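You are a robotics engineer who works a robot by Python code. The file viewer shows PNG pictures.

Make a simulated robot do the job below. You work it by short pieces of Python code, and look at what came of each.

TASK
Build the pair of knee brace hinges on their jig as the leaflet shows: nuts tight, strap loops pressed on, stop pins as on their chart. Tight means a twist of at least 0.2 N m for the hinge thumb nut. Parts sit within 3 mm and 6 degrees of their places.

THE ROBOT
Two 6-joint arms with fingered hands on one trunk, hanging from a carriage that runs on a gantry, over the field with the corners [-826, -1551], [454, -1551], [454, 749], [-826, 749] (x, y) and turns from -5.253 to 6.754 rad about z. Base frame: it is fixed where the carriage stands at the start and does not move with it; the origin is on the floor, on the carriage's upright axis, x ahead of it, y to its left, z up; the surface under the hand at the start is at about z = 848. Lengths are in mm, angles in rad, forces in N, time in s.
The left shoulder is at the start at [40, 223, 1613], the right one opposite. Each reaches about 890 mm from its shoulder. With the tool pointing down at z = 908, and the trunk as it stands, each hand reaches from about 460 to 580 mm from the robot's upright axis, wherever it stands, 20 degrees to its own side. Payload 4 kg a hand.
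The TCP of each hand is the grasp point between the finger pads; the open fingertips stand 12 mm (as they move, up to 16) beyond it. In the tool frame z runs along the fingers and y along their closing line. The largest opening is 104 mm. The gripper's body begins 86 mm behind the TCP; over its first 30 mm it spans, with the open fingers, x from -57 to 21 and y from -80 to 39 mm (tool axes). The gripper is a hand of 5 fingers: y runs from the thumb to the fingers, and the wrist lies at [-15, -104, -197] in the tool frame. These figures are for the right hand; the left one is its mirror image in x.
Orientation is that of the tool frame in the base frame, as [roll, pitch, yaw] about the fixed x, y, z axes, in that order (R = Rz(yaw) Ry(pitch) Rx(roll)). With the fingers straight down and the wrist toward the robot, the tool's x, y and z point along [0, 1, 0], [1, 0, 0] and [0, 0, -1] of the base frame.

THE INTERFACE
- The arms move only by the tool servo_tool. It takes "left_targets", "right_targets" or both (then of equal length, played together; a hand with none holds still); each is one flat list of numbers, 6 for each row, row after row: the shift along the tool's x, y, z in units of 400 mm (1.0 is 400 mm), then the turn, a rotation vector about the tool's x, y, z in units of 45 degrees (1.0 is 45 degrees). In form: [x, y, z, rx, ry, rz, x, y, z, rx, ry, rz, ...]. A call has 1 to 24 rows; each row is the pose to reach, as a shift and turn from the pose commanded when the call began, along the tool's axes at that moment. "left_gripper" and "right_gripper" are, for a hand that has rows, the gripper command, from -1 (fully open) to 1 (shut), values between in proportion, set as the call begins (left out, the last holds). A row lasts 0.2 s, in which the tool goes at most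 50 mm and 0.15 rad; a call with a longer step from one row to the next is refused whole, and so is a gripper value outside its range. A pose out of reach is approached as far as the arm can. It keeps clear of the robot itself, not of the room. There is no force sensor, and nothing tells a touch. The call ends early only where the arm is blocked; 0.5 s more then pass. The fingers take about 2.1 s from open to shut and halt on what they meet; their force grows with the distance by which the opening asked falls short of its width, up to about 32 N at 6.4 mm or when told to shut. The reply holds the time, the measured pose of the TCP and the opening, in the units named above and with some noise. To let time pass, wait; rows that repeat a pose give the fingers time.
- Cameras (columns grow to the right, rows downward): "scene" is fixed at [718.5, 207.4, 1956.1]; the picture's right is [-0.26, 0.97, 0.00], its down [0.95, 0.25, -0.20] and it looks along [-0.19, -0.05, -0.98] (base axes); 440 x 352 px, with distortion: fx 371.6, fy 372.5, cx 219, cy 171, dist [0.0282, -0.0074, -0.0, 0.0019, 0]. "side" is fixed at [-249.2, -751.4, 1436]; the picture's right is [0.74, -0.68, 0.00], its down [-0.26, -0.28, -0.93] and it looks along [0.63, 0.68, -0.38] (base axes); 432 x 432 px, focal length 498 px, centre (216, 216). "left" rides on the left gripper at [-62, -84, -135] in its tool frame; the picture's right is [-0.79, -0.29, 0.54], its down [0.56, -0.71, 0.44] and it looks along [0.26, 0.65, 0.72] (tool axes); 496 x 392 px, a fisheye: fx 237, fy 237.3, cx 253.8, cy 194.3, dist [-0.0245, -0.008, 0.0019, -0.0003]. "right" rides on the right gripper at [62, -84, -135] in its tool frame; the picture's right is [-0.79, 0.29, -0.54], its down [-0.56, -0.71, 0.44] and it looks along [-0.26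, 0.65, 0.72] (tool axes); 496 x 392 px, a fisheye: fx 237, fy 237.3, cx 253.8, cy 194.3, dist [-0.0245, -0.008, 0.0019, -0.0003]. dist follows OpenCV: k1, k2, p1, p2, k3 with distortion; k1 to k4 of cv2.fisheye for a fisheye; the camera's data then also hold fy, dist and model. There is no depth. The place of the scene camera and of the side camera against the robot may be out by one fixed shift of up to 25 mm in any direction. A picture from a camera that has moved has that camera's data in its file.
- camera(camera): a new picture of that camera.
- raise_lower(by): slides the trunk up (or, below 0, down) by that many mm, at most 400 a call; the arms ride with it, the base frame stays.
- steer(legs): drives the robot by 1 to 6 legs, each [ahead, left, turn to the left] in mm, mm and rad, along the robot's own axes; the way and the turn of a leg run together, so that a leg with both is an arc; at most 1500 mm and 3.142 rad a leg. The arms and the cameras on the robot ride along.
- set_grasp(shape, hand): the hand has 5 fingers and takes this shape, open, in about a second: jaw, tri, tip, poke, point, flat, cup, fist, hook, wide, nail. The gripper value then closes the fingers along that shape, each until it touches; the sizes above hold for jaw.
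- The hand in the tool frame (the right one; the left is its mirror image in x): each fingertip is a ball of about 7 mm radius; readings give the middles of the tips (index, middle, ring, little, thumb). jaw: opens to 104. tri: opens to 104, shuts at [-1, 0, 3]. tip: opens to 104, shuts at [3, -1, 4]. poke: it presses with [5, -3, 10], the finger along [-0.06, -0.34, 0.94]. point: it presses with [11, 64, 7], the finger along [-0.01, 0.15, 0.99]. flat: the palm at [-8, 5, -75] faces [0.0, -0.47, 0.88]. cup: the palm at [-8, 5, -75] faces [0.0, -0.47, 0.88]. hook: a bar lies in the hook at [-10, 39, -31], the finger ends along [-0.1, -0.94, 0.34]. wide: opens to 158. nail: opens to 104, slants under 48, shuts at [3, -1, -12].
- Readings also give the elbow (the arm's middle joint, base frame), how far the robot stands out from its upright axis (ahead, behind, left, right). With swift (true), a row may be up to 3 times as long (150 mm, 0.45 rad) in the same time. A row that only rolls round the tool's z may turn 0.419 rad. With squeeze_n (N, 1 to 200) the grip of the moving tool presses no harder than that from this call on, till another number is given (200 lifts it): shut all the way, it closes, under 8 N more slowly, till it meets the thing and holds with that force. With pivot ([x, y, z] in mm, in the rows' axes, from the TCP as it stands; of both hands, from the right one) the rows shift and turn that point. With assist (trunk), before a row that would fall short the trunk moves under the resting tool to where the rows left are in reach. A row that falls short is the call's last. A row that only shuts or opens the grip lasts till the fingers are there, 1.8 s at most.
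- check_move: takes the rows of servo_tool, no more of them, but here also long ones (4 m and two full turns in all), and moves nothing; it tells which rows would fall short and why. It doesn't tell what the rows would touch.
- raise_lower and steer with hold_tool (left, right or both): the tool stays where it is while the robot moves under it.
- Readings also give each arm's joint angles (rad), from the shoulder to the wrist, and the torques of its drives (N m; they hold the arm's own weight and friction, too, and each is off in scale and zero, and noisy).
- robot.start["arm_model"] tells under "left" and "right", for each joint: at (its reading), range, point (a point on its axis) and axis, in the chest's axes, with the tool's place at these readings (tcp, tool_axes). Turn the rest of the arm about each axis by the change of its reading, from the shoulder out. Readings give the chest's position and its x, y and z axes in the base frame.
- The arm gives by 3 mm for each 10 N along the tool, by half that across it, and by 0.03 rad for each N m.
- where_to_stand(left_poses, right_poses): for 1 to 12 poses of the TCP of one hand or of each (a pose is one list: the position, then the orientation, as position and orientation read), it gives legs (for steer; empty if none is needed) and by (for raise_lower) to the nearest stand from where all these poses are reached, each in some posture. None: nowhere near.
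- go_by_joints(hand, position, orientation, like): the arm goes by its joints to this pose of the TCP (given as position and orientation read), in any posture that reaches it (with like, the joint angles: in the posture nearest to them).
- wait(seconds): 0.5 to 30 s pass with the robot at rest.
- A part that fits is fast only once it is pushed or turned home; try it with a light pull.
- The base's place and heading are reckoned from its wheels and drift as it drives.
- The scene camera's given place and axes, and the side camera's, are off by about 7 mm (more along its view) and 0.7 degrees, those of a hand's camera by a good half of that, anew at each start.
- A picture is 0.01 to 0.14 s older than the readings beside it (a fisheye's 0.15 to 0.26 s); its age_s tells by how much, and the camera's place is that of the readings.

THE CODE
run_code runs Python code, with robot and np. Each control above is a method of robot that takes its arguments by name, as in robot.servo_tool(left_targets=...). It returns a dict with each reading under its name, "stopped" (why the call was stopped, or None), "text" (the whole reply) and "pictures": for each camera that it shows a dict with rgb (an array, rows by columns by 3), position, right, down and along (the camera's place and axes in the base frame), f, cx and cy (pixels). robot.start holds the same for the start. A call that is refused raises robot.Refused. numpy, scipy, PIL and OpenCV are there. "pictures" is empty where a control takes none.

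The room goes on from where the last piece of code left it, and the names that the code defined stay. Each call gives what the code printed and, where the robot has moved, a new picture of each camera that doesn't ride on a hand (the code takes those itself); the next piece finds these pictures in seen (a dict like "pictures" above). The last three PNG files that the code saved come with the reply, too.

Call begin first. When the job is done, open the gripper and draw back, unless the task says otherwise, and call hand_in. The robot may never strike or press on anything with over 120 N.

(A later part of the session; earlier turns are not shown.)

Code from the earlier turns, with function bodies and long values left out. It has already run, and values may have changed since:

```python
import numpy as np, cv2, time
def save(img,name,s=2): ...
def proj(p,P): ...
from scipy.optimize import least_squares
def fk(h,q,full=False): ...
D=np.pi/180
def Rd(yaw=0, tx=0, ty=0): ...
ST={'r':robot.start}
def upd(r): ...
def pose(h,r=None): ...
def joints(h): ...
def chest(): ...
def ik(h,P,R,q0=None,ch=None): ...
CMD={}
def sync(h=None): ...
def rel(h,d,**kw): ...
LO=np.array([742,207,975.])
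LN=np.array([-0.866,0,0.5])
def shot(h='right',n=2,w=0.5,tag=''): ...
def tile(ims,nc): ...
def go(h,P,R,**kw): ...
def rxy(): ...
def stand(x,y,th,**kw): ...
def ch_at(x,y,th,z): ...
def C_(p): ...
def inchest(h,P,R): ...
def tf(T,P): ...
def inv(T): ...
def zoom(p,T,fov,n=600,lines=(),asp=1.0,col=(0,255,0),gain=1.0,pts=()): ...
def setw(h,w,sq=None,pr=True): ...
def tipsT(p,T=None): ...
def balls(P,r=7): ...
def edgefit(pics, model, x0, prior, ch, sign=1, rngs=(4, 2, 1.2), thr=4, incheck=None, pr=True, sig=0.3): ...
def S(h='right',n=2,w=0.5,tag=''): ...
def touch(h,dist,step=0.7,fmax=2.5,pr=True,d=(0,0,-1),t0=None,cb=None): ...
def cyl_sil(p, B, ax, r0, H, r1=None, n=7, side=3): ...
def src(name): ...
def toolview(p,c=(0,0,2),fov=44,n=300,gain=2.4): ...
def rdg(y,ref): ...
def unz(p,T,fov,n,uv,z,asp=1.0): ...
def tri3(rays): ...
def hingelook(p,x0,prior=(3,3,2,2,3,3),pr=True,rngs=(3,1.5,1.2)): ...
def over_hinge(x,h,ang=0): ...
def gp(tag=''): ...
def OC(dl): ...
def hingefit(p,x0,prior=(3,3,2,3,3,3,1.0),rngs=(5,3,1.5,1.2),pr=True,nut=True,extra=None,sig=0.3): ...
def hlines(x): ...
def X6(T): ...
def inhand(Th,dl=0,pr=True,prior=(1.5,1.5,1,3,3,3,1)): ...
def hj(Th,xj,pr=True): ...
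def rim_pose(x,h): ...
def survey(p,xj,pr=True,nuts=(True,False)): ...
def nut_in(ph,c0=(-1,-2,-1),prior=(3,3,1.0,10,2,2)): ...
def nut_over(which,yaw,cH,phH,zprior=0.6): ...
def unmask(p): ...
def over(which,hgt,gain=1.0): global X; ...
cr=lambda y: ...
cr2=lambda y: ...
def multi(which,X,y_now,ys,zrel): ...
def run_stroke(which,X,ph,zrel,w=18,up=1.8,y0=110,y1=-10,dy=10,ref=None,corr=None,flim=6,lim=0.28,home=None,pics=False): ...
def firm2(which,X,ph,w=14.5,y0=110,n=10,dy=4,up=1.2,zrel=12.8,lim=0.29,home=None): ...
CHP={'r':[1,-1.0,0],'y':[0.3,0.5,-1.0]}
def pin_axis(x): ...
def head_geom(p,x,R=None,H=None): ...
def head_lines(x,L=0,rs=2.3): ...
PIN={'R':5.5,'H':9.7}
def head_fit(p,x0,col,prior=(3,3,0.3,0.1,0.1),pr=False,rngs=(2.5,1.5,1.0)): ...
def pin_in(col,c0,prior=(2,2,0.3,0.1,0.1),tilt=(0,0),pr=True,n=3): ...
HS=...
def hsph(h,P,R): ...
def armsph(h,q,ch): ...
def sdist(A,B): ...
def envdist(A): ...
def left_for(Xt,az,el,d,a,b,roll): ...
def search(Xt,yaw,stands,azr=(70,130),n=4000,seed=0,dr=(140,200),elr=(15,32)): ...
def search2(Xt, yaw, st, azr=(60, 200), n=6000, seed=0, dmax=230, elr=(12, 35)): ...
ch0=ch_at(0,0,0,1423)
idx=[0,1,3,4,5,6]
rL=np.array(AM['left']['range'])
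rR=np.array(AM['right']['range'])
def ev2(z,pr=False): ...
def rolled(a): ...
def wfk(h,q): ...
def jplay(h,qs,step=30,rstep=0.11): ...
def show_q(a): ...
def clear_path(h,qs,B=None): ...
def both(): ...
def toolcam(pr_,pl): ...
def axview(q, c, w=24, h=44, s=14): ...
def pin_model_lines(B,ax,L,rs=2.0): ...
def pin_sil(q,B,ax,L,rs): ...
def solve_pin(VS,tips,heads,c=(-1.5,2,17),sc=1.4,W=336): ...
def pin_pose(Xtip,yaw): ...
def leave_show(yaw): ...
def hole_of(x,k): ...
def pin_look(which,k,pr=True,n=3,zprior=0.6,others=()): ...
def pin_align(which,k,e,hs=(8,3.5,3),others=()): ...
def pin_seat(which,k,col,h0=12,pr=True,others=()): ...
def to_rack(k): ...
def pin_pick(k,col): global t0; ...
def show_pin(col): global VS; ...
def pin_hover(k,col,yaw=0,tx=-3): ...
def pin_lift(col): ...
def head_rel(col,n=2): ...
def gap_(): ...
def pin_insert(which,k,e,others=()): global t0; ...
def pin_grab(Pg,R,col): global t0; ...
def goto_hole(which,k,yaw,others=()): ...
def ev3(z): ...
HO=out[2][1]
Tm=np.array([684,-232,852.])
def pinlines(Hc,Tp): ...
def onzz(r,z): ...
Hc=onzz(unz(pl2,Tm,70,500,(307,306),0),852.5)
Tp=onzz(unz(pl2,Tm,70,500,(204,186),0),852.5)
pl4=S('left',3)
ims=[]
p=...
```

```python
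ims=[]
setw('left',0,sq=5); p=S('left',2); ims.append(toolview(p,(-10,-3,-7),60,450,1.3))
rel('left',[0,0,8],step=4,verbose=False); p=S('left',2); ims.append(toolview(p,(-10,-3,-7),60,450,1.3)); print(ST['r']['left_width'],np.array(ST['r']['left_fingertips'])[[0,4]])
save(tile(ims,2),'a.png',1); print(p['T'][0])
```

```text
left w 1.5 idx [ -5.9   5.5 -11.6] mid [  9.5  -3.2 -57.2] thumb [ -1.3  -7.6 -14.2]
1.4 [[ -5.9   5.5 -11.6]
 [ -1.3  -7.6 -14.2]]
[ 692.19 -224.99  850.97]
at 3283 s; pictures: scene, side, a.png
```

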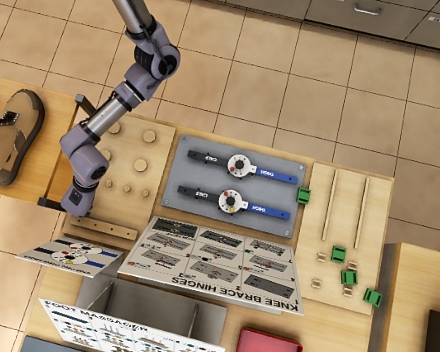

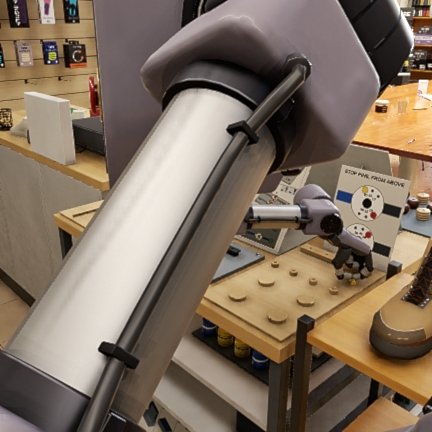

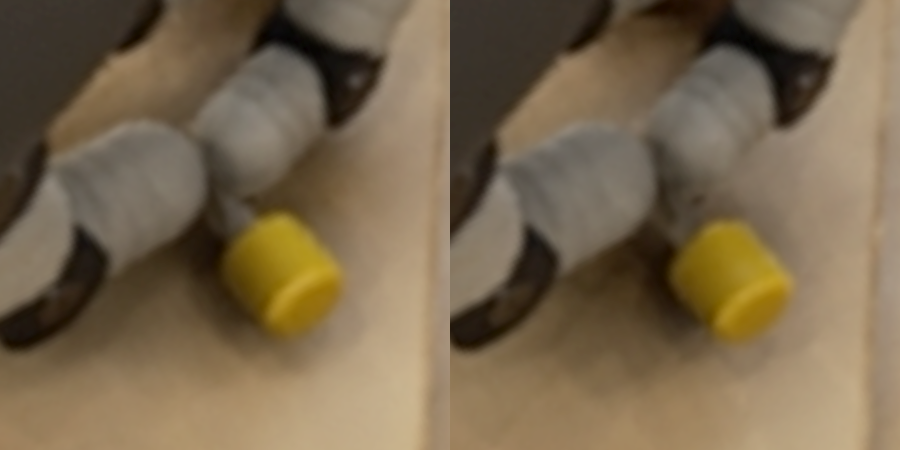

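```python
ims=[]
rel('left',[0,0,8],step=4,verbose=False); p=S('left',2); ims.append(toolview(p,(-10,-3,-7),60,450,1.3))
upd(robot.wait(seconds=5)); p=S('left',3); ims.append(toolview(p,(-10,-3,-7),60,450,1.3)); print(ST['r']['left_width'],np.array(ST['r']['left_fingertips'])[[0,4]])
save(tile(ims,2),'a.png',1); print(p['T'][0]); pl5=p
src('head_fit'); src('head_geom'); src('head_lines'); src('edgefit')
```

```text
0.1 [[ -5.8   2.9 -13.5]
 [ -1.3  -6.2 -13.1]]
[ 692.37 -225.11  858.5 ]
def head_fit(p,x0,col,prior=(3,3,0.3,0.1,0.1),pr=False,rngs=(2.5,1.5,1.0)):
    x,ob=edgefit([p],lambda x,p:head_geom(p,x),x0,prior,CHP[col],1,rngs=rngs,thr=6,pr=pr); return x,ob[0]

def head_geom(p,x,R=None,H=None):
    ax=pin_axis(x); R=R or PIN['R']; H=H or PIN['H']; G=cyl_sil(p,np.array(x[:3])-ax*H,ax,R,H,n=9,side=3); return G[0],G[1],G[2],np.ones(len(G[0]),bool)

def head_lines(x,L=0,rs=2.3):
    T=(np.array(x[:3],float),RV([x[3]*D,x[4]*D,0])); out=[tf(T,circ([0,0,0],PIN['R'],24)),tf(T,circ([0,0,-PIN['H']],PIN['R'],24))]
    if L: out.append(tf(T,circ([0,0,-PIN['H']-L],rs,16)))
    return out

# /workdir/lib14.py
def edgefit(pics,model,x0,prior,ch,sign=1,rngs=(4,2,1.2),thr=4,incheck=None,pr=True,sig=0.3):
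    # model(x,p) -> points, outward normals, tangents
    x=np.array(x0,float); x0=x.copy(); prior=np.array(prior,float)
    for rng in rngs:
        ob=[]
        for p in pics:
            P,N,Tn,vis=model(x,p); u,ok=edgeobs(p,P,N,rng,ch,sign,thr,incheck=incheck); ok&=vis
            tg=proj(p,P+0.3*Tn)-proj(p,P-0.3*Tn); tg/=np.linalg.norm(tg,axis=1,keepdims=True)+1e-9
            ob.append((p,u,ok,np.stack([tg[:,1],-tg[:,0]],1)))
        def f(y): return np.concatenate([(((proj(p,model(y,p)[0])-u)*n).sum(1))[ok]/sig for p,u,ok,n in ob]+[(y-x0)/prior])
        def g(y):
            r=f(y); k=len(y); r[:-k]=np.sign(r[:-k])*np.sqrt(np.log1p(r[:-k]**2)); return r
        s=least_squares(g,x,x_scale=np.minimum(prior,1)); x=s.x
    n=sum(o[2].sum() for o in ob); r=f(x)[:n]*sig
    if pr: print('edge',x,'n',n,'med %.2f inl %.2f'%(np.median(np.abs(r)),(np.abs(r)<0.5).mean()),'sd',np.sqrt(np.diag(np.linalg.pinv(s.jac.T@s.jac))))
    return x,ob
at 3289 s; pictures: scene, side, a.png
```

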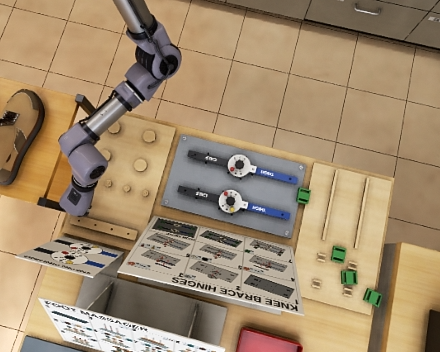

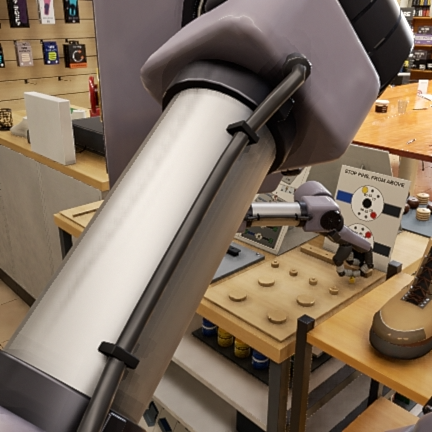

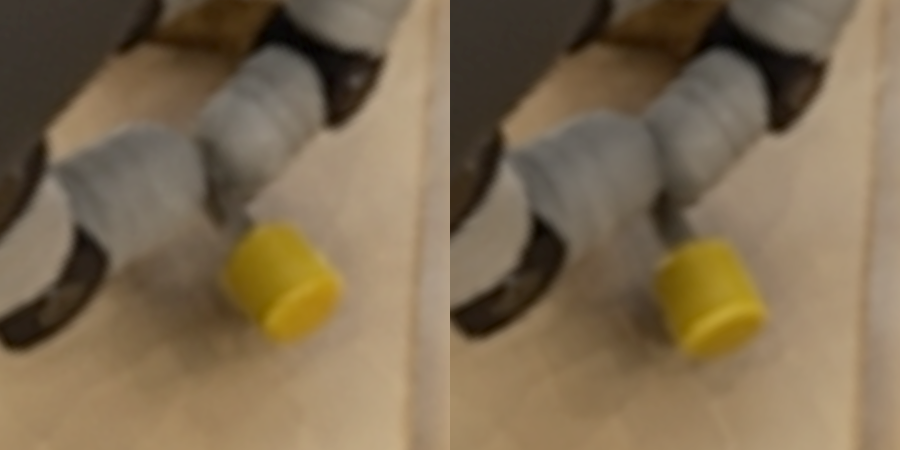

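```python
ims=[toolview(pl5,(-10,-3,-7),60,450,1.3)]
upd(robot.wait(seconds=6)); p=S('left',4); ims.append(toolview(p,(-10,-3,-7),60,450,1.3)); print(ST['r']['left_width'],np.array(ST['r']['left_fingertips'])[[0,4]])
ps=C_(shot('side',3,0.2)) if False else None
save(tile(ims,2),'a.png',1); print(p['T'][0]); pl6=p
src('cyl_sil'); src('pin_axis'); src('shot'); src('C_'); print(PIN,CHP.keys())
```

```text
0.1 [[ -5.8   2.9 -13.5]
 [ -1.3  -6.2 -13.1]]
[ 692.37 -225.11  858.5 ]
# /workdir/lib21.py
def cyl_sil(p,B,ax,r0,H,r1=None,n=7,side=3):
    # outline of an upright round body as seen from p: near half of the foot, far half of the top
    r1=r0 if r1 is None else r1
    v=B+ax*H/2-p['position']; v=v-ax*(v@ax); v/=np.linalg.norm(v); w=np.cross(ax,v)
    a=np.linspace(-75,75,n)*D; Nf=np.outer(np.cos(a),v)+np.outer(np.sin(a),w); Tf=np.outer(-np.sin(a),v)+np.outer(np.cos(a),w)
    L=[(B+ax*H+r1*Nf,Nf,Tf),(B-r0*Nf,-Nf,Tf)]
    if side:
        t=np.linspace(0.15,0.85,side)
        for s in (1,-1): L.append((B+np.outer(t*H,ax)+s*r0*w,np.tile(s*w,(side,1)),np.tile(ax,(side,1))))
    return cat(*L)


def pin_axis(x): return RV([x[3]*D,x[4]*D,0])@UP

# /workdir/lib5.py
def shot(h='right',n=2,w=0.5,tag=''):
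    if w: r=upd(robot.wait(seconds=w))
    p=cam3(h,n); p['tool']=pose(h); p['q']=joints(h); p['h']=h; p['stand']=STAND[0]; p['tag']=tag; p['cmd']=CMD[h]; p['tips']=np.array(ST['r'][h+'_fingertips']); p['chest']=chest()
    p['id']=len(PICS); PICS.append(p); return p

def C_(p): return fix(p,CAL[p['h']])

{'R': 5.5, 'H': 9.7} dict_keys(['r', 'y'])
at 3296 s; pictures: scene, side, a.png
```

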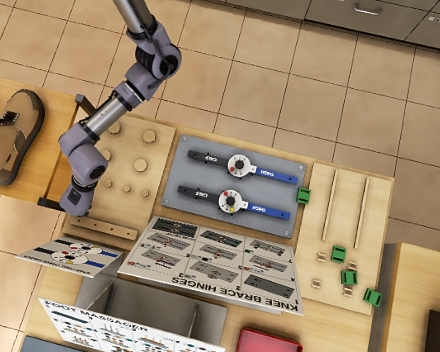

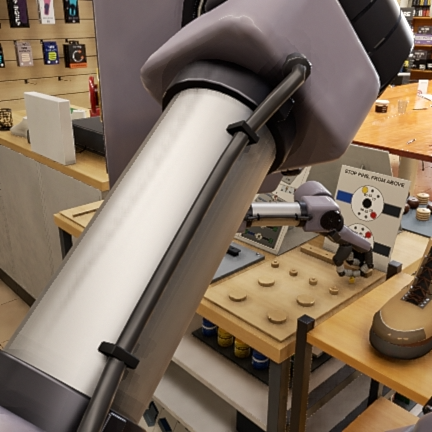

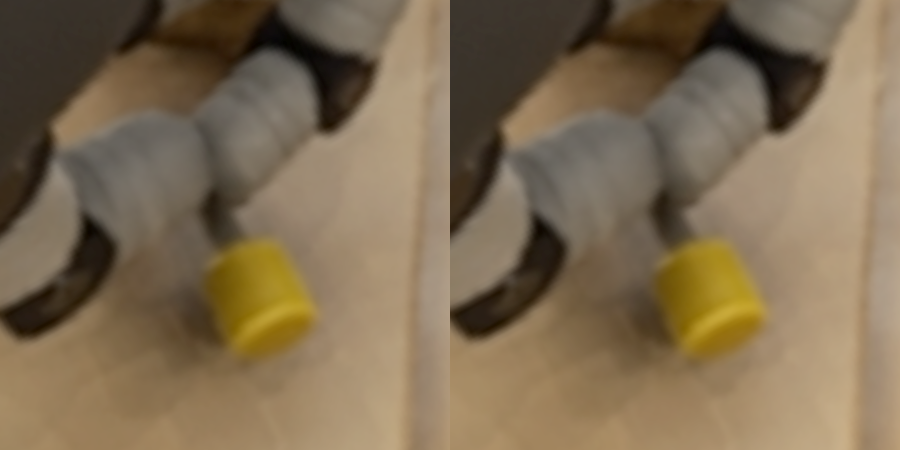

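```python
def intool(p):
    Ti=inv(p['T']); q=dict(p); q['position']=tf(Ti,p['position'])
    for k in ('right','down','along'): q[k]=Ti[1]@p[k]
    q['occ']=np.zeros_like(p['occ']); return q
def axl(x): a,e=x[3]*D,x[4]*D; return np.array([-np.cos(a)*np.cos(e),-np.sin(a)*np.cos(e),np.sin(e)])   # from tip to head top
def hg(x,p):
    ax=axl(x); G=cyl_sil(p,np.array(x[:3])-ax*9.7,ax,5.5,9.7,n=11,side=5); return G[0],G[1],G[2],np.ones(len(G[0]),bool)
def hl2(x):
    ax=axl(x); e1=np.cross(ax,[0,0,1.]); e1/=np.linalg.norm(e1); e2=np.cross(ax,e1); a=np.linspace(0,2*np.pi,25)[:,None]; T=np.array(x[:3])
    c=lambda C,r: C+r*(np.cos(a)*e1+np.sin(a)*e2)
    return [c(T,5.5),c(T-9.7*ax,5.5),c(T-30.3*ax,2.0),np.array([T-9.7*ax,T-30.3*ax])]
q6=intool(pl6); Pn=np.array([-3.5,-1.6,-6.]); res=[]
for a in (15,25,35):
  for e in (-10,0,10,20):
    x0=np.r_[0,0,0,a,e]; x0[:3]=Pn+24*axl(x0)
    x,ob=edgefit([q6],hg,x0,(4,4,4,15,15),CHP['y'],1,rngs=(4,3,2,1.2),thr=6,pr=False); pp,u,ok,nn=ob[0]
    r=np.abs(((proj(q6,hg(x,q6)[0])-u)*nn).sum(1)); sc=np.where(ok,np.minimum(r,0.8),0.8).mean(); ax=axl(x); d=Pn-x[:3]; res.append((sc,x)); print(a,e,x,'sc %.2f'%sc,'pinch along %.1f off'%(-d@ax),d-ax*(d@ax))
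xb=min(res,key=lambda t:t[0])[1]
def tv(p,lines,c=(-16,-6,-5),fov=50,n=500,gain=1.3): return zoom(p,tf(p['T'],np.array(c,float)),fov,n,lines=[tf(p['T'],l) for l in lines],gain=gain)
save(tile([tv(pl6,[]),tv(pl6,hl2(xb))],2),'a.png',1)
```

```text
15 -10 [-25.48 -14.53 -10.57  33.69  -4.06] sc 0.16 pinch along 25.7 off [ 0.63 -1.3   2.75]
15 0 [-25.   -13.67  -9.21  33.35  -5.44] sc 0.15 pinch along 24.8 off [ 0.89 -1.5   0.87]
15 10 [-24.88 -13.41  -8.78  32.65  -4.65] sc 0.15 pinch along 24.5 off [ 0.81 -1.38  0.79]
15 20 [-23.62  -9.17  -0.22  25.8    1.47] sc 0.49 pinch along 21.6 off [ 0.73 -1.81 -5.22]
25 -10 [-25.06 -13.76  -9.34  33.29  -5.16] sc 0.13 pinch along 24.9 off [ 0.83 -1.45  1.1 ]
25 0 [-25.02 -13.71  -9.3   33.27  -5.36] sc 0.14 pinch along 24.8 off [ 0.85 -1.46  0.98]
25 10 [-25.04 -13.69  -9.1   33.48  -4.48] sc 0.15 pinch along 24.8 off [ 0.92 -1.55  1.16]
25 20 [-25.17 -13.04  -6.27  31.04   9.96] sc 0.33 pinch along 24.1 off [ 1.38 -0.78  4.43]
35 -10 [-25.02 -13.74  -9.32  33.63  -5.71] sc 0.13 pinch along 24.9 off [ 0.93 -1.55  0.84]
35 0 [-25.06 -13.79  -9.39  33.55  -5.38] sc 0.16 pinch along 24.9 off [ 0.89 -1.51  1.05]
35 10 [-25.02 -13.67  -9.07  33.57  -4.63] sc 0.15 pinch along 24.8 off [ 0.95 -1.59  1.07]
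35 20 [-25.25 -13.58  -7.82  32.12   5.2 ] sc 0.27 pinch along 24.5 off [ 1.07 -1.01  4.05]
at 3296 s; pictures: a.png
```

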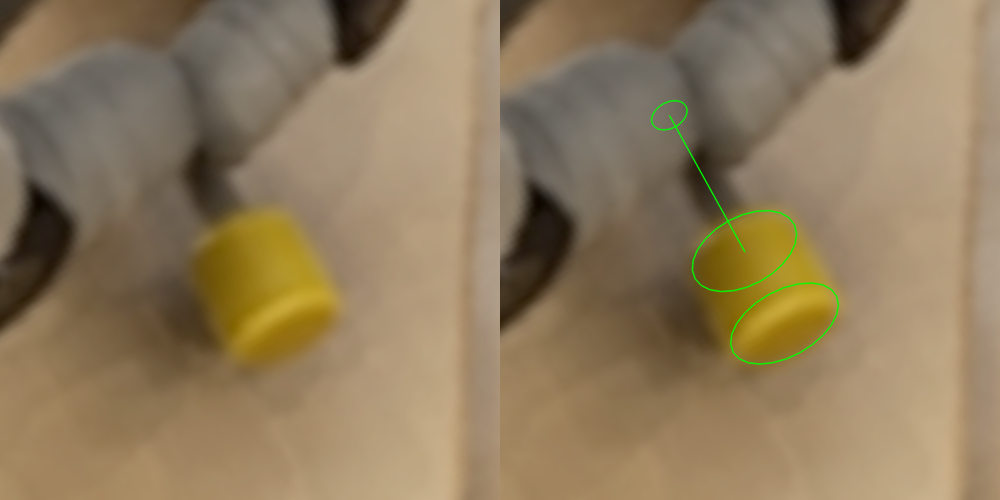

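```python
src('hsph'); src('armsph'); src('envdist'); src('ch_at'); src('inchest'); src('ik'); src('park')
print(idx,ch0,rL,rR,chest(),rxy(),joints('left'),joints('right'))
TL=np.array([-24.8,-13.4,-8.3]); AL=-axl([0,0,0,33,-4])
def ev4(z):
    ql=np.zeros(7); ql[idx]=z[:6]; qr=np.zeros(7); qr[idx]=z[6:]
    Pl,Rl=fk('left',ql); Pr,Rr=fk('right',qr); Pl=Pl+ch0[0]; Pr=Pr+ch0[0]
    top_l=Pl+Rl@TL; top_r=Pr+Rr@[-1.6,2,-1]; e=top_l-top_r; ea=Rl@AL-Rr[:,2]
    Bl=np.r_[hsph('left',Pl,Rl)[1:],armsph('left',ql,ch0)]; Br=np.r_[hsph('right',Pr,Rr)[1:],armsph('right',qr,ch0)]; c=sdist(Bl,Br); zmin=min((Bl[:,2]-Bl[:,3]).min(),(Br[:,2]-Br[:,3]).min())
    mar=np.r_[z-np.r_[rL[idx,0],rR[idx,0]],np.r_[rL[idx,1],rR[idx,1]]-z]
    res=np.r_[e*4,ea*400,3*max(0,22-c),0.15*max(0,top_r[2]-zmin-10),0.3*max(0,400-top_r[0]),200*np.maximum(0,0.2-mar)]
    return res,dict(c=round(c),above=round(top_r[2]-zmin),P=top_r.round(0),mar=round(mar.min(),2),e=round(np.linalg.norm(e),1),ea=round(np.linalg.norm(ea),3),roll=(Rr.T@Rl[:,2]).round(2),zr=Rr[:,2].round(2),zl=Rl[:,2].round(2)),(ql,Pl,Rl),(qr,Pr,Rr)
import time; t_=time.time()
z0=np.r_[HO[2][0][idx],HO[3][0][idx]]; s=least_squares(lambda z:ev4(z)[0],z0,max_nfev=60); H2=ev4(s.x); print(round(s.cost),H2[1],H2[2][0],H2[3][0],time.time()-t_)
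```

```text
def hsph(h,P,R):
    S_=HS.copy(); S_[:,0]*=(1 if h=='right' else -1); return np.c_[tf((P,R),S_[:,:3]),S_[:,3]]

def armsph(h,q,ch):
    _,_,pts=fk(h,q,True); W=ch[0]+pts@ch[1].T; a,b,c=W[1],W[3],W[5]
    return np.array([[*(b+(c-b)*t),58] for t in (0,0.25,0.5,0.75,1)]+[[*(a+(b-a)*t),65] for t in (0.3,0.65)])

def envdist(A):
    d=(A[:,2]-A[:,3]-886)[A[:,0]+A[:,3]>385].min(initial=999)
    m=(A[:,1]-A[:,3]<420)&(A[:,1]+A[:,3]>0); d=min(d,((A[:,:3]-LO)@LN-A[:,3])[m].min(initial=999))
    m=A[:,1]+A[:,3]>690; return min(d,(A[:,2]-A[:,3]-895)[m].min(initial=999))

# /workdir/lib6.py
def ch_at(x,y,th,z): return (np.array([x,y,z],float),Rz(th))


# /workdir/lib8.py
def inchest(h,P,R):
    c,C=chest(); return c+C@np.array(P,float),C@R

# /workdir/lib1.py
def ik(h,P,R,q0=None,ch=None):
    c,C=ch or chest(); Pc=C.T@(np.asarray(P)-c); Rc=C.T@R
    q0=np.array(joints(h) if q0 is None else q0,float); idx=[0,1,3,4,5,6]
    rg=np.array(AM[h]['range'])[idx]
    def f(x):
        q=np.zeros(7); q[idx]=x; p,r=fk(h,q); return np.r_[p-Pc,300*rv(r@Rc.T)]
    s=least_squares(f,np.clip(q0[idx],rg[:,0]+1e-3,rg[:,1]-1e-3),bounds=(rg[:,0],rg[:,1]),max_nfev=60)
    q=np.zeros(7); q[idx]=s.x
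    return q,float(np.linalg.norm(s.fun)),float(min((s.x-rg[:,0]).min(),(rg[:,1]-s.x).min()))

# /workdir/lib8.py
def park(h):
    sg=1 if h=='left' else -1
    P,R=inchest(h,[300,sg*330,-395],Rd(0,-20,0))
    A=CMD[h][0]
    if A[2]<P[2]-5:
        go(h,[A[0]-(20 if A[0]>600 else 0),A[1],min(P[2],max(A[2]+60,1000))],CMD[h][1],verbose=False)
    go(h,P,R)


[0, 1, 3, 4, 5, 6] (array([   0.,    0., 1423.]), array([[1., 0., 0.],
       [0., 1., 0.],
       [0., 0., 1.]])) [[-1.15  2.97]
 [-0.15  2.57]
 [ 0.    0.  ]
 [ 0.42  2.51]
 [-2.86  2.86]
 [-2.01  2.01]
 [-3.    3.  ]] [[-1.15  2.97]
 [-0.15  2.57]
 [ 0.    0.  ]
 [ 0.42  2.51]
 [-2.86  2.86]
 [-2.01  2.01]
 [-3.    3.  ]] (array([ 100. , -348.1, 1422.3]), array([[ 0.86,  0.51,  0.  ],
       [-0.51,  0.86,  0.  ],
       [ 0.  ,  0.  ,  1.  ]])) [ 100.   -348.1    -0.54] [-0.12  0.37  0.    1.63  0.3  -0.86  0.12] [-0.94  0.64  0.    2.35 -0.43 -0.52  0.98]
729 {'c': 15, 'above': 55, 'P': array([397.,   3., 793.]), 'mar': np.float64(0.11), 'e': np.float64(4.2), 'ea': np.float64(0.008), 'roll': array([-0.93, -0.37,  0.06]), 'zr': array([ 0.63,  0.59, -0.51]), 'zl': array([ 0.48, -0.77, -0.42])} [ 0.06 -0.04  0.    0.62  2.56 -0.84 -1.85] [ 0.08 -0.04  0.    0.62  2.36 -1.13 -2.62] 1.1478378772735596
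at 3296 s; pictures: none, as the robot has not moved
```

```python
def ev4(z,xmin=380):
    ql=np.zeros(7); ql[idx]=z[:6]; qr=np.zeros(7); qr[idx]=z[6:]
    Pl,Rl=fk('left',ql); Pr,Rr=fk('right',qr); Pl=Pl+ch0[0]; Pr=Pr+ch0[0]
    top_l=Pl+Rl@TL; top_r=Pr+Rr@[-1.6,2,-1]; e=top_l-top_r; ea=Rl@AL-Rr[:,2]
    Bl=np.r_[hsph('left',Pl,Rl)[1:],armsph('left',ql,ch0)]; Br=np.r_[hsph('right',Pr,Rr)[1:],armsph('right',qr,ch0)]; c=sdist(Bl,Br); zmin=min((Bl[:,2]-Bl[:,3]).min(),(Br[:,2]-Br[:,3]).min())
    mar=np.r_[z-np.r_[rL[idx,0],rR[idx,0]],np.r_[rL[idx,1],rR[idx,1]]-z]
    res=np.r_[e*4,ea*400,3*max(0,16-c),0.15*max(0,top_r[2]-zmin-10),0.2*max(0,xmin-top_r[0]),200*np.maximum(0,0.22-mar)]
    return res,dict(c=round(c),above=round(top_r[2]-zmin),P=top_r.round(0),mar=round(mar.min(),2),e=round(np.linalg.norm(e),1),ea=round(np.linalg.norm(ea),3),roll=(Rr.T@Rl[:,2]).round(2),zr=Rr[:,2].round(2),zl=Rl[:,2].round(2)),(ql,Pl,Rl),(qr,Pr,Rr)
rng=np.random.default_rng(1); out=[]; t_=time.time(); lo=np.r_[rL[idx,0],rR[idx,0]]; hi=np.r_[rL[idx,1],rR[idx,1]]
while time.time()-t_<100:
    z0=lo+(hi-lo)*rng.uniform(0.1,0.9,12); z0[[0,6]]=rng.uniform(-0.2,0.8,2); z0[[1,7]]=rng.uniform(0,0.6,2)
    s=least_squares(lambda z:ev4(z)[0],z0,max_nfev=50); out.append((s.cost,s.x))
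out.sort(key=lambda t:t[0]); print(len(out),HS)
for c_,z in out[:12]:
    H2=ev4(z); print(round(c_),H2[1],H2[2][0],H2[3][0])
```

```text
62 [[   2.    0.   -4.   24.]
 [ -10.   12.  -38.   38.]
 [ -18.    0.  -72.   48.]
 [ -18.  -20. -110.   58.]
 [  62.  -84. -135.   30.]
 [  25.  -70. -135.   35.]
 [ -15.  -65. -150.   55.]
 [ -15. -104. -197.   62.]]
508 {'c': 11, 'above': 54, 'P': array([379.,  -2., 848.]), 'mar': np.float64(0.13), 'e': np.float64(3.0), 'ea': np.float64(0.007), 'roll': array([-0.62, -0.78,  0.06]), 'zr': array([-0.78,  0.5 , -0.37]), 'zl': array([-0.57, -0.82, -0.08])} [ 0.39 -0.02  0.    0.64 -2.57  1.68 -2.19] [ 0.38 -0.02  0.    0.64 -2.3   1.45  2.78]
508 {'c': 11, 'above': 54, 'P': array([379.,  -2., 848.]), 'mar': np.float64(0.13), 'e': np.float64(3.0), 'ea': np.float64(0.007), 'roll': array([-0.62, -0.78,  0.06]), 'zr': array([-0.78,  0.5 , -0.37]), 'zl': array([-0.57, -0.82, -0.08])} [ 0.39 -0.02  0.    0.64 -2.57  1.68 -2.19] [ 0.38 -0.02  0.    0.64 -2.3   1.45  2.78]
509 {'c': 11, 'above': 54, 'P': array([379.,  -2., 841.]), 'mar': np.float64(0.13), 'e': np.float64(3.0), 'ea': np.float64(0.007), 'roll': array([-0.63, -0.77,  0.06]), 'zr': array([-0.77,  0.51, -0.39]), 'zl': array([-0.57, -0.82, -0.1 ])} [ 0.38 -0.02  0.    0.64 -2.58  1.64 -2.21] [ 0.37 -0.02  0.    0.64 -2.3   1.42  2.77]
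509 {'c': 11, 'above': 55, 'P': array([379.,  -3., 847.]), 'mar': np.float64(0.13), 'e': np.float64(3.0), 'ea': np.float64(0.007), 'roll': array([-0.62, -0.79,  0.06]), 'zr': array([-0.78,  0.5 , -0.38]), 'zl': array([-0.57, -0.82, -0.08])} [ 0.38 -0.02  0.    0.65 -2.56  1.67 -2.2 ] [ 0.37 -0.02  0.    0.66 -2.31  1.45  2.78]
573 {'c': 12, 'above': 53, 'P': array([377.,   4., 787.]), 'mar': np.float64(0.11), 'e': np.float64(2.6), 'ea': np.float64(0.007), 'roll': array([-0.79, -0.6 ,  0.06]), 'zr': array([ 0.66,  0.57, -0.5 ]), 'zl': array([ 0.45, -0.79, -0.43])} [ 0.03 -0.04  0.    0.64  2.51 -0.87 -1.83] [ 0.06 -0.03  0.    0.64  2.25 -1.2  -2.79]
573 {'c': 12, 'above': 53, 'P': array([378.,   3., 787.]), 'mar': np.float64(0.11), 'e': np.float64(2.6), 'ea': np.float64(0.007), 'roll': array([-0.79, -0.61,  0.06]), 'zr': array([ 0.66,  0.57, -0.5 ]), 'zl': array([ 0.45, -0.79, -0.43])} [ 0.03 -0.04  0.    0.64  2.51 -0.87 -1.83] [ 0.06 -0.03  0.    0.64  2.24 -1.19 -2.79]
573 {'c': 12, 'above': 53, 'P': array([379.,   3., 788.]), 'mar': np.float64(0.11), 'e': np.float64(2.6), 'ea': np.float64(0.007), 'roll': array([-0.79, -0.61,  0.06]), 'zr': array([ 0.66,  0.56, -0.5 ]), 'zl': array([ 0.45, -0.79, -0.43])} [ 0.04 -0.04  0.    0.64  2.51 -0.87 -1.83] [ 0.06 -0.03  0.    0.64  2.25 -1.19 -2.79]
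653 {'c': 10, 'above': 115, 'P': array([368.,  -4., 825.]), 'mar': np.float64(0.14), 'e': np.float64(3.5), 'ea': np.float64(0.008), 'roll': array([-0.32, -0.95,  0.06]), 'zr': array([ 0.88,  0.46, -0.13]), 'zl': array([ 0.44, -0.82, -0.36])} [ 0.08 -0.01  0.    0.64  2.4  -1.16 -2.03] [ 0.07 -0.01  0.    0.64  2.19 -1.42  2.79]
653 {'c': 10, 'above': 115, 'P': array([368.,  -4., 825.]), 'mar': np.float64(0.14), 'e': np.float64(3.5), 'ea': np.float64(0.008), 'roll': array([-0.32, -0.95,  0.06]), 'zr': array([ 0.88,  0.46, -0.13]), 'zl': array([ 0.44, -0.82, -0.36])} [ 0.08 -0.01  0.    0.64  2.4  -1.16 -2.03] [ 0.07 -0.01  0.    0.64  2.19 -1.42  2.79]
653 {'c': 10, 'above': 115, 'P': array([368.,  -4., 825.]), 'mar': np.float64(0.14), 'e': np.float64(3.5), 'ea': np.float64(0.008), 'roll': array([-0.32, -0.95,  0.06]), 'zr': array([ 0.88,  0.46, -0.13]), 'zl': array([ 0.44, -0.82, -0.36])} [ 0.08 -0.01  0.    0.64  2.4  -1.16 -2.03] [ 0.07 -0.01  0.    0.64  2.19 -1.42  2.79]
726 {'c': 10, 'above': 34, 'P': array([ 671.,   -5., 1054.]), 'mar': np.float64(0.12), 'e': np.float64(3.8), 'ea': np.float64(0.011), 'roll': array([ 0.99, -0.15,  0.06]), 'zr': array([ 0.71,  0.49, -0.51]), 'zl': array([-0.11, -0.58, -0.81])} [ 0.8  -0.03  0.    0.64 -2.34  0.94  2.79] [ 0.75 -0.03  0.    0.74 -2.18  1.34  0.2 ]
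730 {'c': 10, 'above': 40, 'P': array([601.,  -4., 954.]), 'mar': np.float64(0.12), 'e': np.float64(3.7), 'ea': np.float64(0.011), 'roll': array([ 0.99, -0.14,  0.06]), 'zr': array([ 0.61,  0.49, -0.62]), 'zl': array([-0.24, -0.57, -0.79])} [ 0.63 -0.03  0.    0.64 -2.35  0.94  2.79] [ 0.59 -0.03  0.    0.74 -2.17  1.34  0.2 ]
at 3296 s; pictures: none, as the robot has not moved
```

```python
def ev5(z,xmin=385):
    r,d,L,Rr=ev4(z,xmin); ea=r[3:6]/400; n=np.linalg.norm(ea); r=r.copy(); r[:3]*=3; r[3:6]=ea*60+ea/n*max(0,n-0.10)*900; return r,d,L,Rr
z0=np.r_[[0.03,-0.04,0.64,2.51,-0.87,-1.83],[0.06,-0.03,0.64,2.25,-1.2,-2.7]]
s=least_squares(lambda z:ev5(z)[0],z0,max_nfev=100); H3=ev5(s.x); print(round(s.cost),H3[1],H3[2][0],H3[3][0]); print('pin axis in right tool',H3[3][2].T@H3[2][2]@AL)
qHL,qHR=H3[2][0],H3[3][0]
def allsph(h,q,ch):
    P,R=fk(h,q); return np.r_[hsph(h,ch[0]+ch[1]@P,ch[1]@R),armsph(h,q,ch)]
POST=np.array([[x,y,z,17] for x,y in ((400,-298),(718,-296)) for z in (905,880,850,820)])
def env2(A):
    d=(A[:,2]-A[:,3]-886)[(A[:,0]+A[:,3]>385)].min(initial=999)
    m=(A[:,1]-A[:,3]<420)&(A[:,1]+A[:,3]>0); dl=((A[:,:3]-LO)@LN-A[:,3])[m].min(initial=999)
    dc=(790-A[:,0]-A[:,3])[(A[:,1]-A[:,3]<-60)&(A[:,2]-A[:,3]<1030)].min(initial=999)
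    return np.round([d,dl,dc,sdist(A,POST),sdist(A,np.array([[-249,-751,1436,50.]]))])
for st in ((153,-100),(153,-60),(130,-60),(130,-100)):
    for zc in (1580,1600):
        ch=ch_at(*st,0,zc); print(st,zc,'pin',H3[1]['P']+[st[0],st[1],zc-1423],env2(allsph('left',qHL,ch)),env2(allsph('right',qHR,ch)))
r=ST['r']; print([(k,r[k]) for k in r if k.startswith(('stands','trunk','right_elbow','left_elbow'))])
```

```text
548 {'c': 11, 'above': 58, 'P': array([378.,   6., 794.]), 'mar': np.float64(0.12), 'e': np.float64(0.4), 'ea': np.float64(0.1), 'roll': array([-0.79, -0.61, -0.03]), 'zr': array([ 0.64,  0.6 , -0.48]), 'zl': array([ 0.43, -0.81, -0.39])} [ 0.04 -0.03  0.    0.64  2.49 -0.91 -1.78] [ 0.08 -0.03  0.    0.64  2.21 -1.23 -2.76]
pin axis in right tool [-0.08 -0.06  1.  ]
(153, -100) 1580 pin [531. -94. 951.] [  8. 125. 204. 224. 869.] [  7. 999. 236. -21. 516.]
(153, -100) 1600 pin [531. -94. 971.] [ 28. 135. 204. 227. 870.] [ 27. 999. 236.  -3. 518.]
(153, -60) 1580 pin [531. -54. 951.] [  8. 114. 216. 257. 904.] [  7. 999. 236.   7. 544.]
(153, -60) 1600 pin [531. -54. 971.] [ 28. 124. 216. 260. 905.] [ 27. 999. 236.  20. 545.]
(130, -60) 1580 pin [508. -54. 951.] [  8. 134. 239. 247. 894.] [  7. 999. 259.  12. 528.]
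(130, -60) 1600 pin [508. -54. 971.] [ 28. 144. 239. 249. 895.] [ 27. 999. 259.  24. 530.]
(130, -100) 1580 pin [508. -94. 951.] [  8. 145. 227. 212. 858.] [  7. 999. 259. -14. 499.]
(130, -100) 1600 pin [508. -94. 971.] [ 28. 155. 227. 215. 859.] [ 27. 999. 259.   3. 501.]
[('left_elbow', [306.3, -65.7, 1101.5]), ('right_elbow', [-258.2, -631.4, 1235.6]), ('trunk travel left (down, up)', [-596.0, 204.0]), ('stands out', [495.0, 243.0, 470.0, 504.0])]
at 3296 s; pictures: none, as the robot has not moved
```

```python
for st in ((100,-75),(80,-90),(110,-60)):
    ch=ch_at(*st,0,1590); print(st,'pin',H3[1]['P']+[st[0],st[1],1590-1423],env2(allsph('left',qHL,ch)),env2(allsph('right',qHR,ch)))
PL1,RL1=inchest('left',[400,340,-470],Rd(-10)); qL1,e,m=ik('left',PL1,RL1); print(PL1,qL1,e,m)
qR0=joints('right')
def simdrive(pts,qL,qR):
    for a,b in zip(pts[:-1],pts[1:]):
        a=np.array(a,float); b=np.array(b,float); o=[]
        for t in np.linspace(0,1,9):
            s_=a+(b-a)*t; ch=ch_at(s_[0],s_[1],s_[2]*D,s_[3]); o.append(np.r_[env2(allsph('left',qL,ch)),env2(allsph('right',qR,ch))])
        P,_=fk('left',qL); print(b,np.min(o,0),'left tcp',(ch[0]+ch[1]@P).round())
simdrive([(100,-348,-30.5,1422),(100,-200,-30.5,1422),(100,-200,-15,1422),(100,-75,-15,1422),(100,-75,0,1422),(100,-75,0,1590)],qL1,qR0)
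ch=ch_at(100,-75,0,1590)
for t in np.linspace(0,1,9):
    q=qL1+(qHL-qL1)*t; P,R=fk('left',q); print('L',(ch[0]+P).round(),R[:,2].round(2),(R@AL).round(2),env2(allsph('left',q,ch)),round(sdist(allsph('left',q,ch),allsph('right',qR0,ch))))
for t in np.linspace(0,1,9):
    q=qR0+(qHR-qR0)*t; P,R=fk('right',q); print('R',(ch[0]+P).round(),R[:,2].round(2),env2(allsph('right',q,ch)),round(sdist(allsph('right',q,ch),allsph('left',qHL,ch))))
```

```text
(100, -75) pin [478. -69. 961.] [ 18. 165. 269. 222. 869.] [ 17. 999. 289.  22. 498.]
(80, -90) pin [458. -84. 961.] [ 19. 182. 277. 201. 847.] [ 36. 999. 309.  29. 473.]
(110, -60) pin [488. -54. 961.] [ 18. 156. 259. 240. 886.] [ 17. 999. 279.  25. 515.]
[ 617.48 -259.63  952.3 ] [-0.28  0.42  0.    2.1   0.39 -1.13  0.04] 2.513066065648172e-13 0.4166320601785243
[ 100.  -200.   -30.5 1422. ] [ 46. 193. 113.  71. 691. 999. 999. 569. 375. 102.] left tcp [ 617. -110.  952.]
[ 100. -200.  -15. 1422.] [ 46.  84. 113. 166. 806. 999. 999. 453. 296. 175.] left tcp [574.  25. 952.]
[ 100.  -75.  -15. 1422.] [ 46. 102. 999. 305. 806. 999. 999. 453. 193. 175.] left tcp [574. 150. 952.]
[ 100.  -75.    0. 1422.] [ 46. 102. 999. 421. 903. 120. 999. 355. 123. 257.] left tcp [500. 265. 952.]
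[ 100.  -75.    0. 1590.] [ 46. 167. 999. 501. 897. 120. 999. 355. 123. 204.] left tcp [ 500.  265. 1120.]
L [ 500.  265. 1120.] [-0. -0. -1.] [ 0.68  0.73 -0.07] [214. 251. 999. 569. 899.] 423
L [ 486.  224. 1055.] [-0.11 -0.17 -0.98] [ 0.76  0.6  -0.25] [149. 225. 999. 509. 895.] 418
L [ 471.  175. 1007.] [-0.16 -0.35 -0.92] [ 0.8   0.46 -0.39] [102. 210. 999. 449. 891.] 413
L [461. 121. 978.] [-0.16 -0.53 -0.83] [ 0.83  0.33 -0.45] [ 72. 202. 999. 390. 887.] 408
L [459.  68. 963.] [-0.11 -0.69 -0.72] [ 0.85  0.25 -0.47] [ 57. 197. 999. 336. 883.] 403
L [463.  22. 958.] [-0.01 -0.81 -0.59] [ 0.86  0.24 -0.46] [ 52. 191. 999. 292. 880.] 398
L [474. -15. 957.] [ 0.13 -0.87 -0.48] [ 0.84  0.29 -0.45] [ 44. 184. 999. 259. 876.] 392
L [488. -42. 953.] [ 0.29 -0.87 -0.4 ] [ 0.79  0.4  -0.47] [ 28. 175. 280. 237. 872.] 387
L [499. -59. 943.] [ 0.43 -0.81 -0.39] [ 0.68  0.52 -0.51] [ 18. 165. 269. 222. 869.] 382
R [ 399. -406. 1194.] [ 0.34  0.   -0.94] [288. 999. 999. 271. 204.] 382
R [ 375. -461. 1089.] [ 0.11 -0.13 -0.99] [183. 999. 999. 207. 236.] 373
R [ 338. -475.  996.] [-0.11 -0.14 -0.98] [109. 999. 393. 167. 275.] 365
R [ 305. -447.  921.] [-0.25 -0.06 -0.97] [999. 999. 411. 119. 320.] 356
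R [ 291. -381.  871.] [-0.27  0.08 -0.96] [999. 999. 417.  66. 367.] 315
R [ 303. -293.  851.] [-0.18  0.28 -0.94] [999. 999. 409.  11. 416.] 242
R [ 343. -199.  862.] [ 0.02  0.5  -0.87] [-26. 999. 386.  -4. 450.] 154
R [ 405. -120.  902.] [ 0.32  0.64 -0.7 ] [ -5. 999. 345.  15. 482.] 63
R [477. -68. 959.] [ 0.64  0.6  -0.48] [ 17. 999. 289.  22. 498.] -18
at 3296 s; pictures: none, as the robot has not moved
```

```python
go('left',CMD['left'][0]+[-10,0,50],CMD['left'][1],step=8,verbose=False)
go('left',[600,-200,950],RL1,step=15,rstep=0.06,verbose=False)
print(joints('left'),inv(chest())[1]@(pose('left')[0]-chest()[0]))
qL1=joints('left')
simdrive([(100,-348,-30.5,1422),(100,-220,-30.5,1422),(100,-220,-15,1422),(95,-80,-15,1422),(95,-80,0,1422),(95,-80,0,1590)],qL1,qR0)
p=S('left',2); save(tile([tv(pl6,hl2(xb)),tv(p,hl2(xb))],2),'a.png',1)
```

```text
[-0.52  0.73  0.    2.13  0.47 -0.86  0.24] [ 353.96  383.92 -473.18]
[ 100.  -220.   -30.5 1422. ] [ 42. 110. 131. 109. 712. 999. 999. 569. 388. 102.] left tcp [599. -70. 948.]
[ 100. -220.  -15. 1422.] [ 42.  88. 131. 206. 808. 999. 999. 453. 313. 163.] left tcp [541.  58. 948.]
[  95.  -80.  -15. 1422.] [ 42. 129. 999. 335. 808. 999. 999. 453. 199. 163.] left tcp [536. 198. 948.]
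[  95.  -80.    0. 1422.] [ 42. 133. 999. 463. 914. 120. 999. 360. 126. 251.] left tcp [449. 302. 948.]
[  95.  -80.    0. 1590.] [ 42. 210. 999. 538. 910. 120. 999. 360. 126. 197.] left tcp [ 449.  302. 1116.]
at 3301 s; pictures: scene, side, a.png
```

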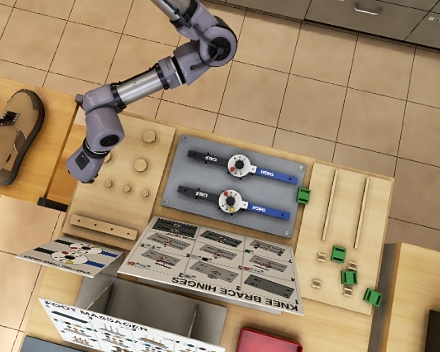

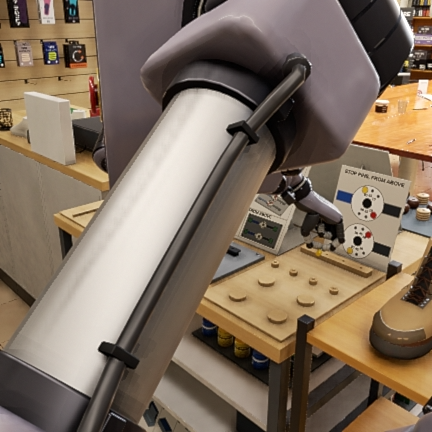

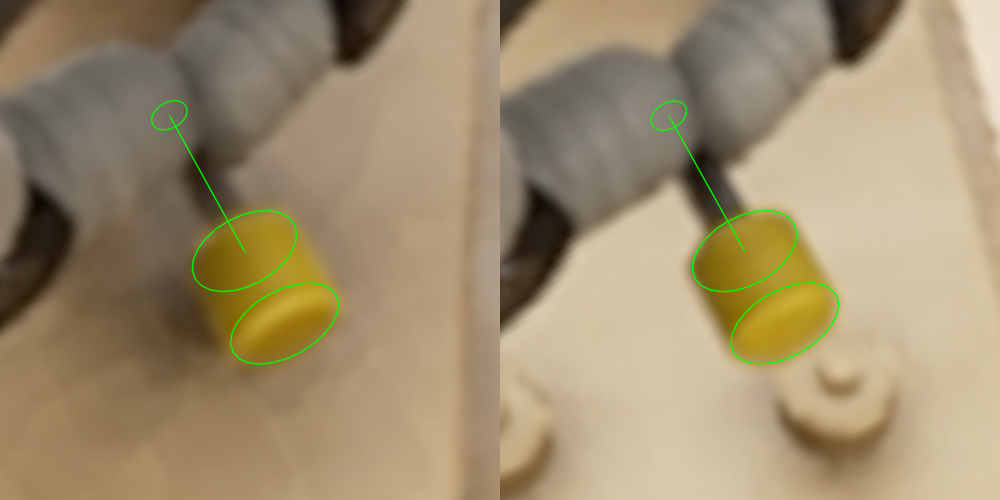

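```python
stand(100,-220,-15*D); stand(95,-80,0)
r=upd(robot.raise_lower(by=1590-chest()[0][2])); sync(); print(r['stopped'],chest()[0],pose('left')[0])
qm=joints('left')*0.5+qHL*0.5
jplay('left',[qm,qHL],step=15,rstep=0.07)
p=S('left',2); save(tile([tv(pl6,hl2(xb)),tv(p,hl2(xb))],2),'a.png',1); print(chest()[0],qHL)
```

```text
drive None [102.1, -224.0, -0.267] [102.7, -220.0, 1422.5]
drive None [95.1, -74.0, -0.003] [95.5, -77.4, 1422.8]
None [  94.5  -77.3 1588.9] [ 446.8  304.9 1115.6]
rows 33 min z 923
left [ 0.06 -0.03  0.    0.6   2.49 -0.92 -1.8 ] [492.9 -63.8 939.8]
[  94.4  -77.3 1588.9] [ 0.04 -0.03  0.    0.64  2.49 -0.91 -1.78]
at 3318 s; pictures: scene, side, a.png
```

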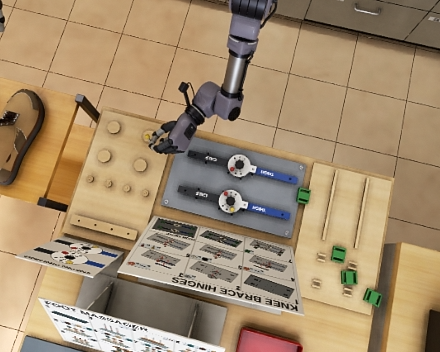

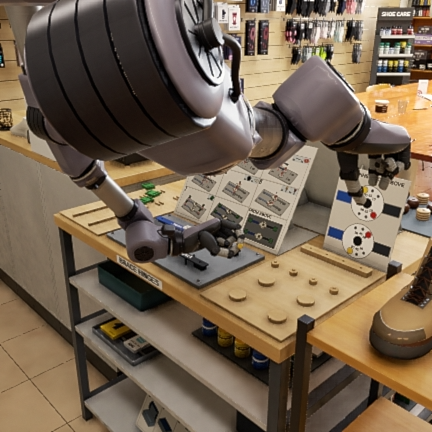

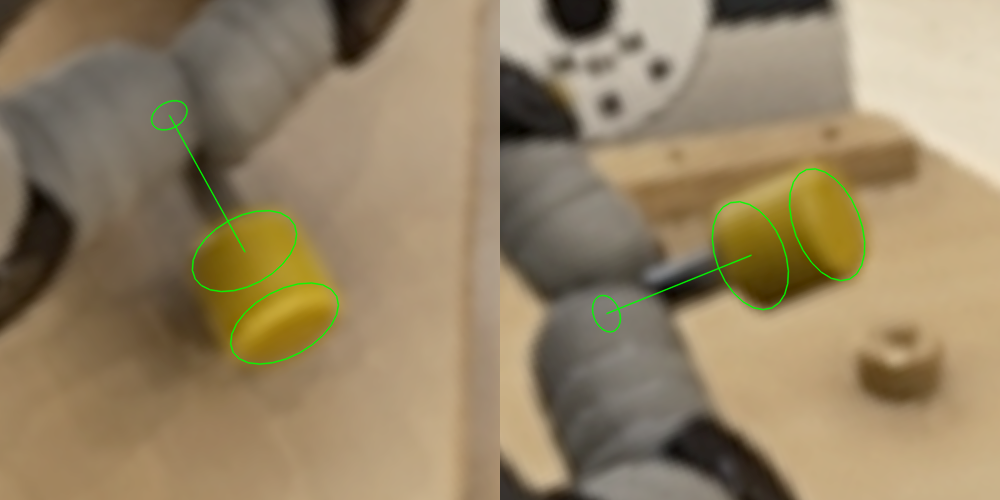

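```python
ch=chest(); PR,RR=fk('right',qHR); PR=ch[0]+ch[1]@PR; RR=ch[1]@RR
print(wfk('left',joints('left'))[0],pose('left')[0],PR)
for bk in (20,50,80):
    q,e,m=ik('right',PR-RR[:,2]*bk,RR,qHR); print(bk,q,round(e,2),round(m,2))
qPG=ik('right',PR-RR[:,2]*50,RR,qHR)[0]
BL=allsph('left',joints('left'),ch)
W1=np.array([0.1,0.45,0,1.75,0.8,-0.8,-0.6]); W2=np.array([0.15,0.2,0,1.25,1.9,-1.15,-2.2])
path=[joints('right'),W1,W2,qPG]
for a,b in zip(path[:-1],path[1:]):
    for t in np.linspace(0,1,5)[1:]:
        q=a+(b-a)*t; P,R=wfk('right',q); A=allsph('right',q,ch); print(P.round(),R[:,2].round(2),env2(A),round(sdist(A,BL)))
```

```text
[492.68 -63.62 940.14] [492.9 -63.7 939.9] [471.84 -71.29 957.92]
20 [-0.04 -0.01  0.    0.85  2.19 -1.19 -2.66] 0.0 0.14
50 [-0.16  0.02  0.    1.05  2.18 -1.15 -2.58] 0.0 0.17
80 [-0.25  0.06  0.    1.2   2.19 -1.13 -2.52] 0.0 0.21
[ 451. -451. 1160.] [ 0.31 -0.09 -0.95] [253. 999. 999. 262. 247.] 375
[ 516. -469. 1141.] [ 0.3  -0.11 -0.95] [234. 999. 999. 273. 310.] 369
[ 591. -462. 1144.] [ 0.34 -0.07 -0.94] [238. 999. 999. 279. 379.] 363
[ 673. -432. 1179.] [ 0.45  0.02 -0.89] [273. 999. 999. 271. 438.] 358
[ 654. -378. 1118.] [ 0.4   0.14 -0.91] [211. 999. 999. 200. 449.] 348
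[ 634. -313. 1083.] [ 0.42  0.3  -0.86] [176. 999. 999. 161. 460.] 274
[ 618. -248. 1075.] [ 0.5   0.47 -0.73] [168. 999. 999. 166. 472.] 214
[ 611. -192. 1091.] [ 0.61  0.6  -0.51] [155. 999. 999. 137. 480.] 183
[ 571. -167. 1058.] [ 0.61  0.62 -0.49] [119. 999. 246.  91. 478.] 127
[ 528. -144. 1029.] [ 0.62  0.63 -0.48] [ 89. 999. 238.  61. 475.] 77
[ 485. -122. 1003.] [ 0.63  0.62 -0.47] [ 63. 999. 282.  35. 471.] 40
[ 440. -101.  982.] [ 0.64  0.6  -0.48] [ 58. 999. 326.  51. 467.] 31
at 3318 s; pictures: none, as the robot has not moved
```

```python
jplay('right',[W1,W2,qPG],step=25,rstep=0.11)
print(chest()[0],joints('left'),pose('left')[0],ST['r']['right_width'])
pr_,pl_=both()
Xtop=tf(pl_['T'],TL); 
def wl(T,x): return [tf(T,l) for l in hl2(x)]
save(tile([zoom(pr_,Xtop,90,500,lines=wl(pl_['T'],xb),gain=1.3),zoom(pl_,Xtop,90,500,lines=wl(pl_['T'],xb)+balls(tipsT(pr_)[[0,1,4]]),gain=1.3)],2),'a.png',1)
```

```text
rows 32 min z 982
right [-0.16  0.02  0.    1.06  2.18 -1.16 -2.58] [ 439.9 -102.   982.6]
[  94.5  -77.3 1588.9] [ 0.06 -0.03  0.    0.6   2.49 -0.92 -1.8 ] [495.3 -64.4 941.8] 30.5
at 3326 s; pictures: scene, side, a.png
```

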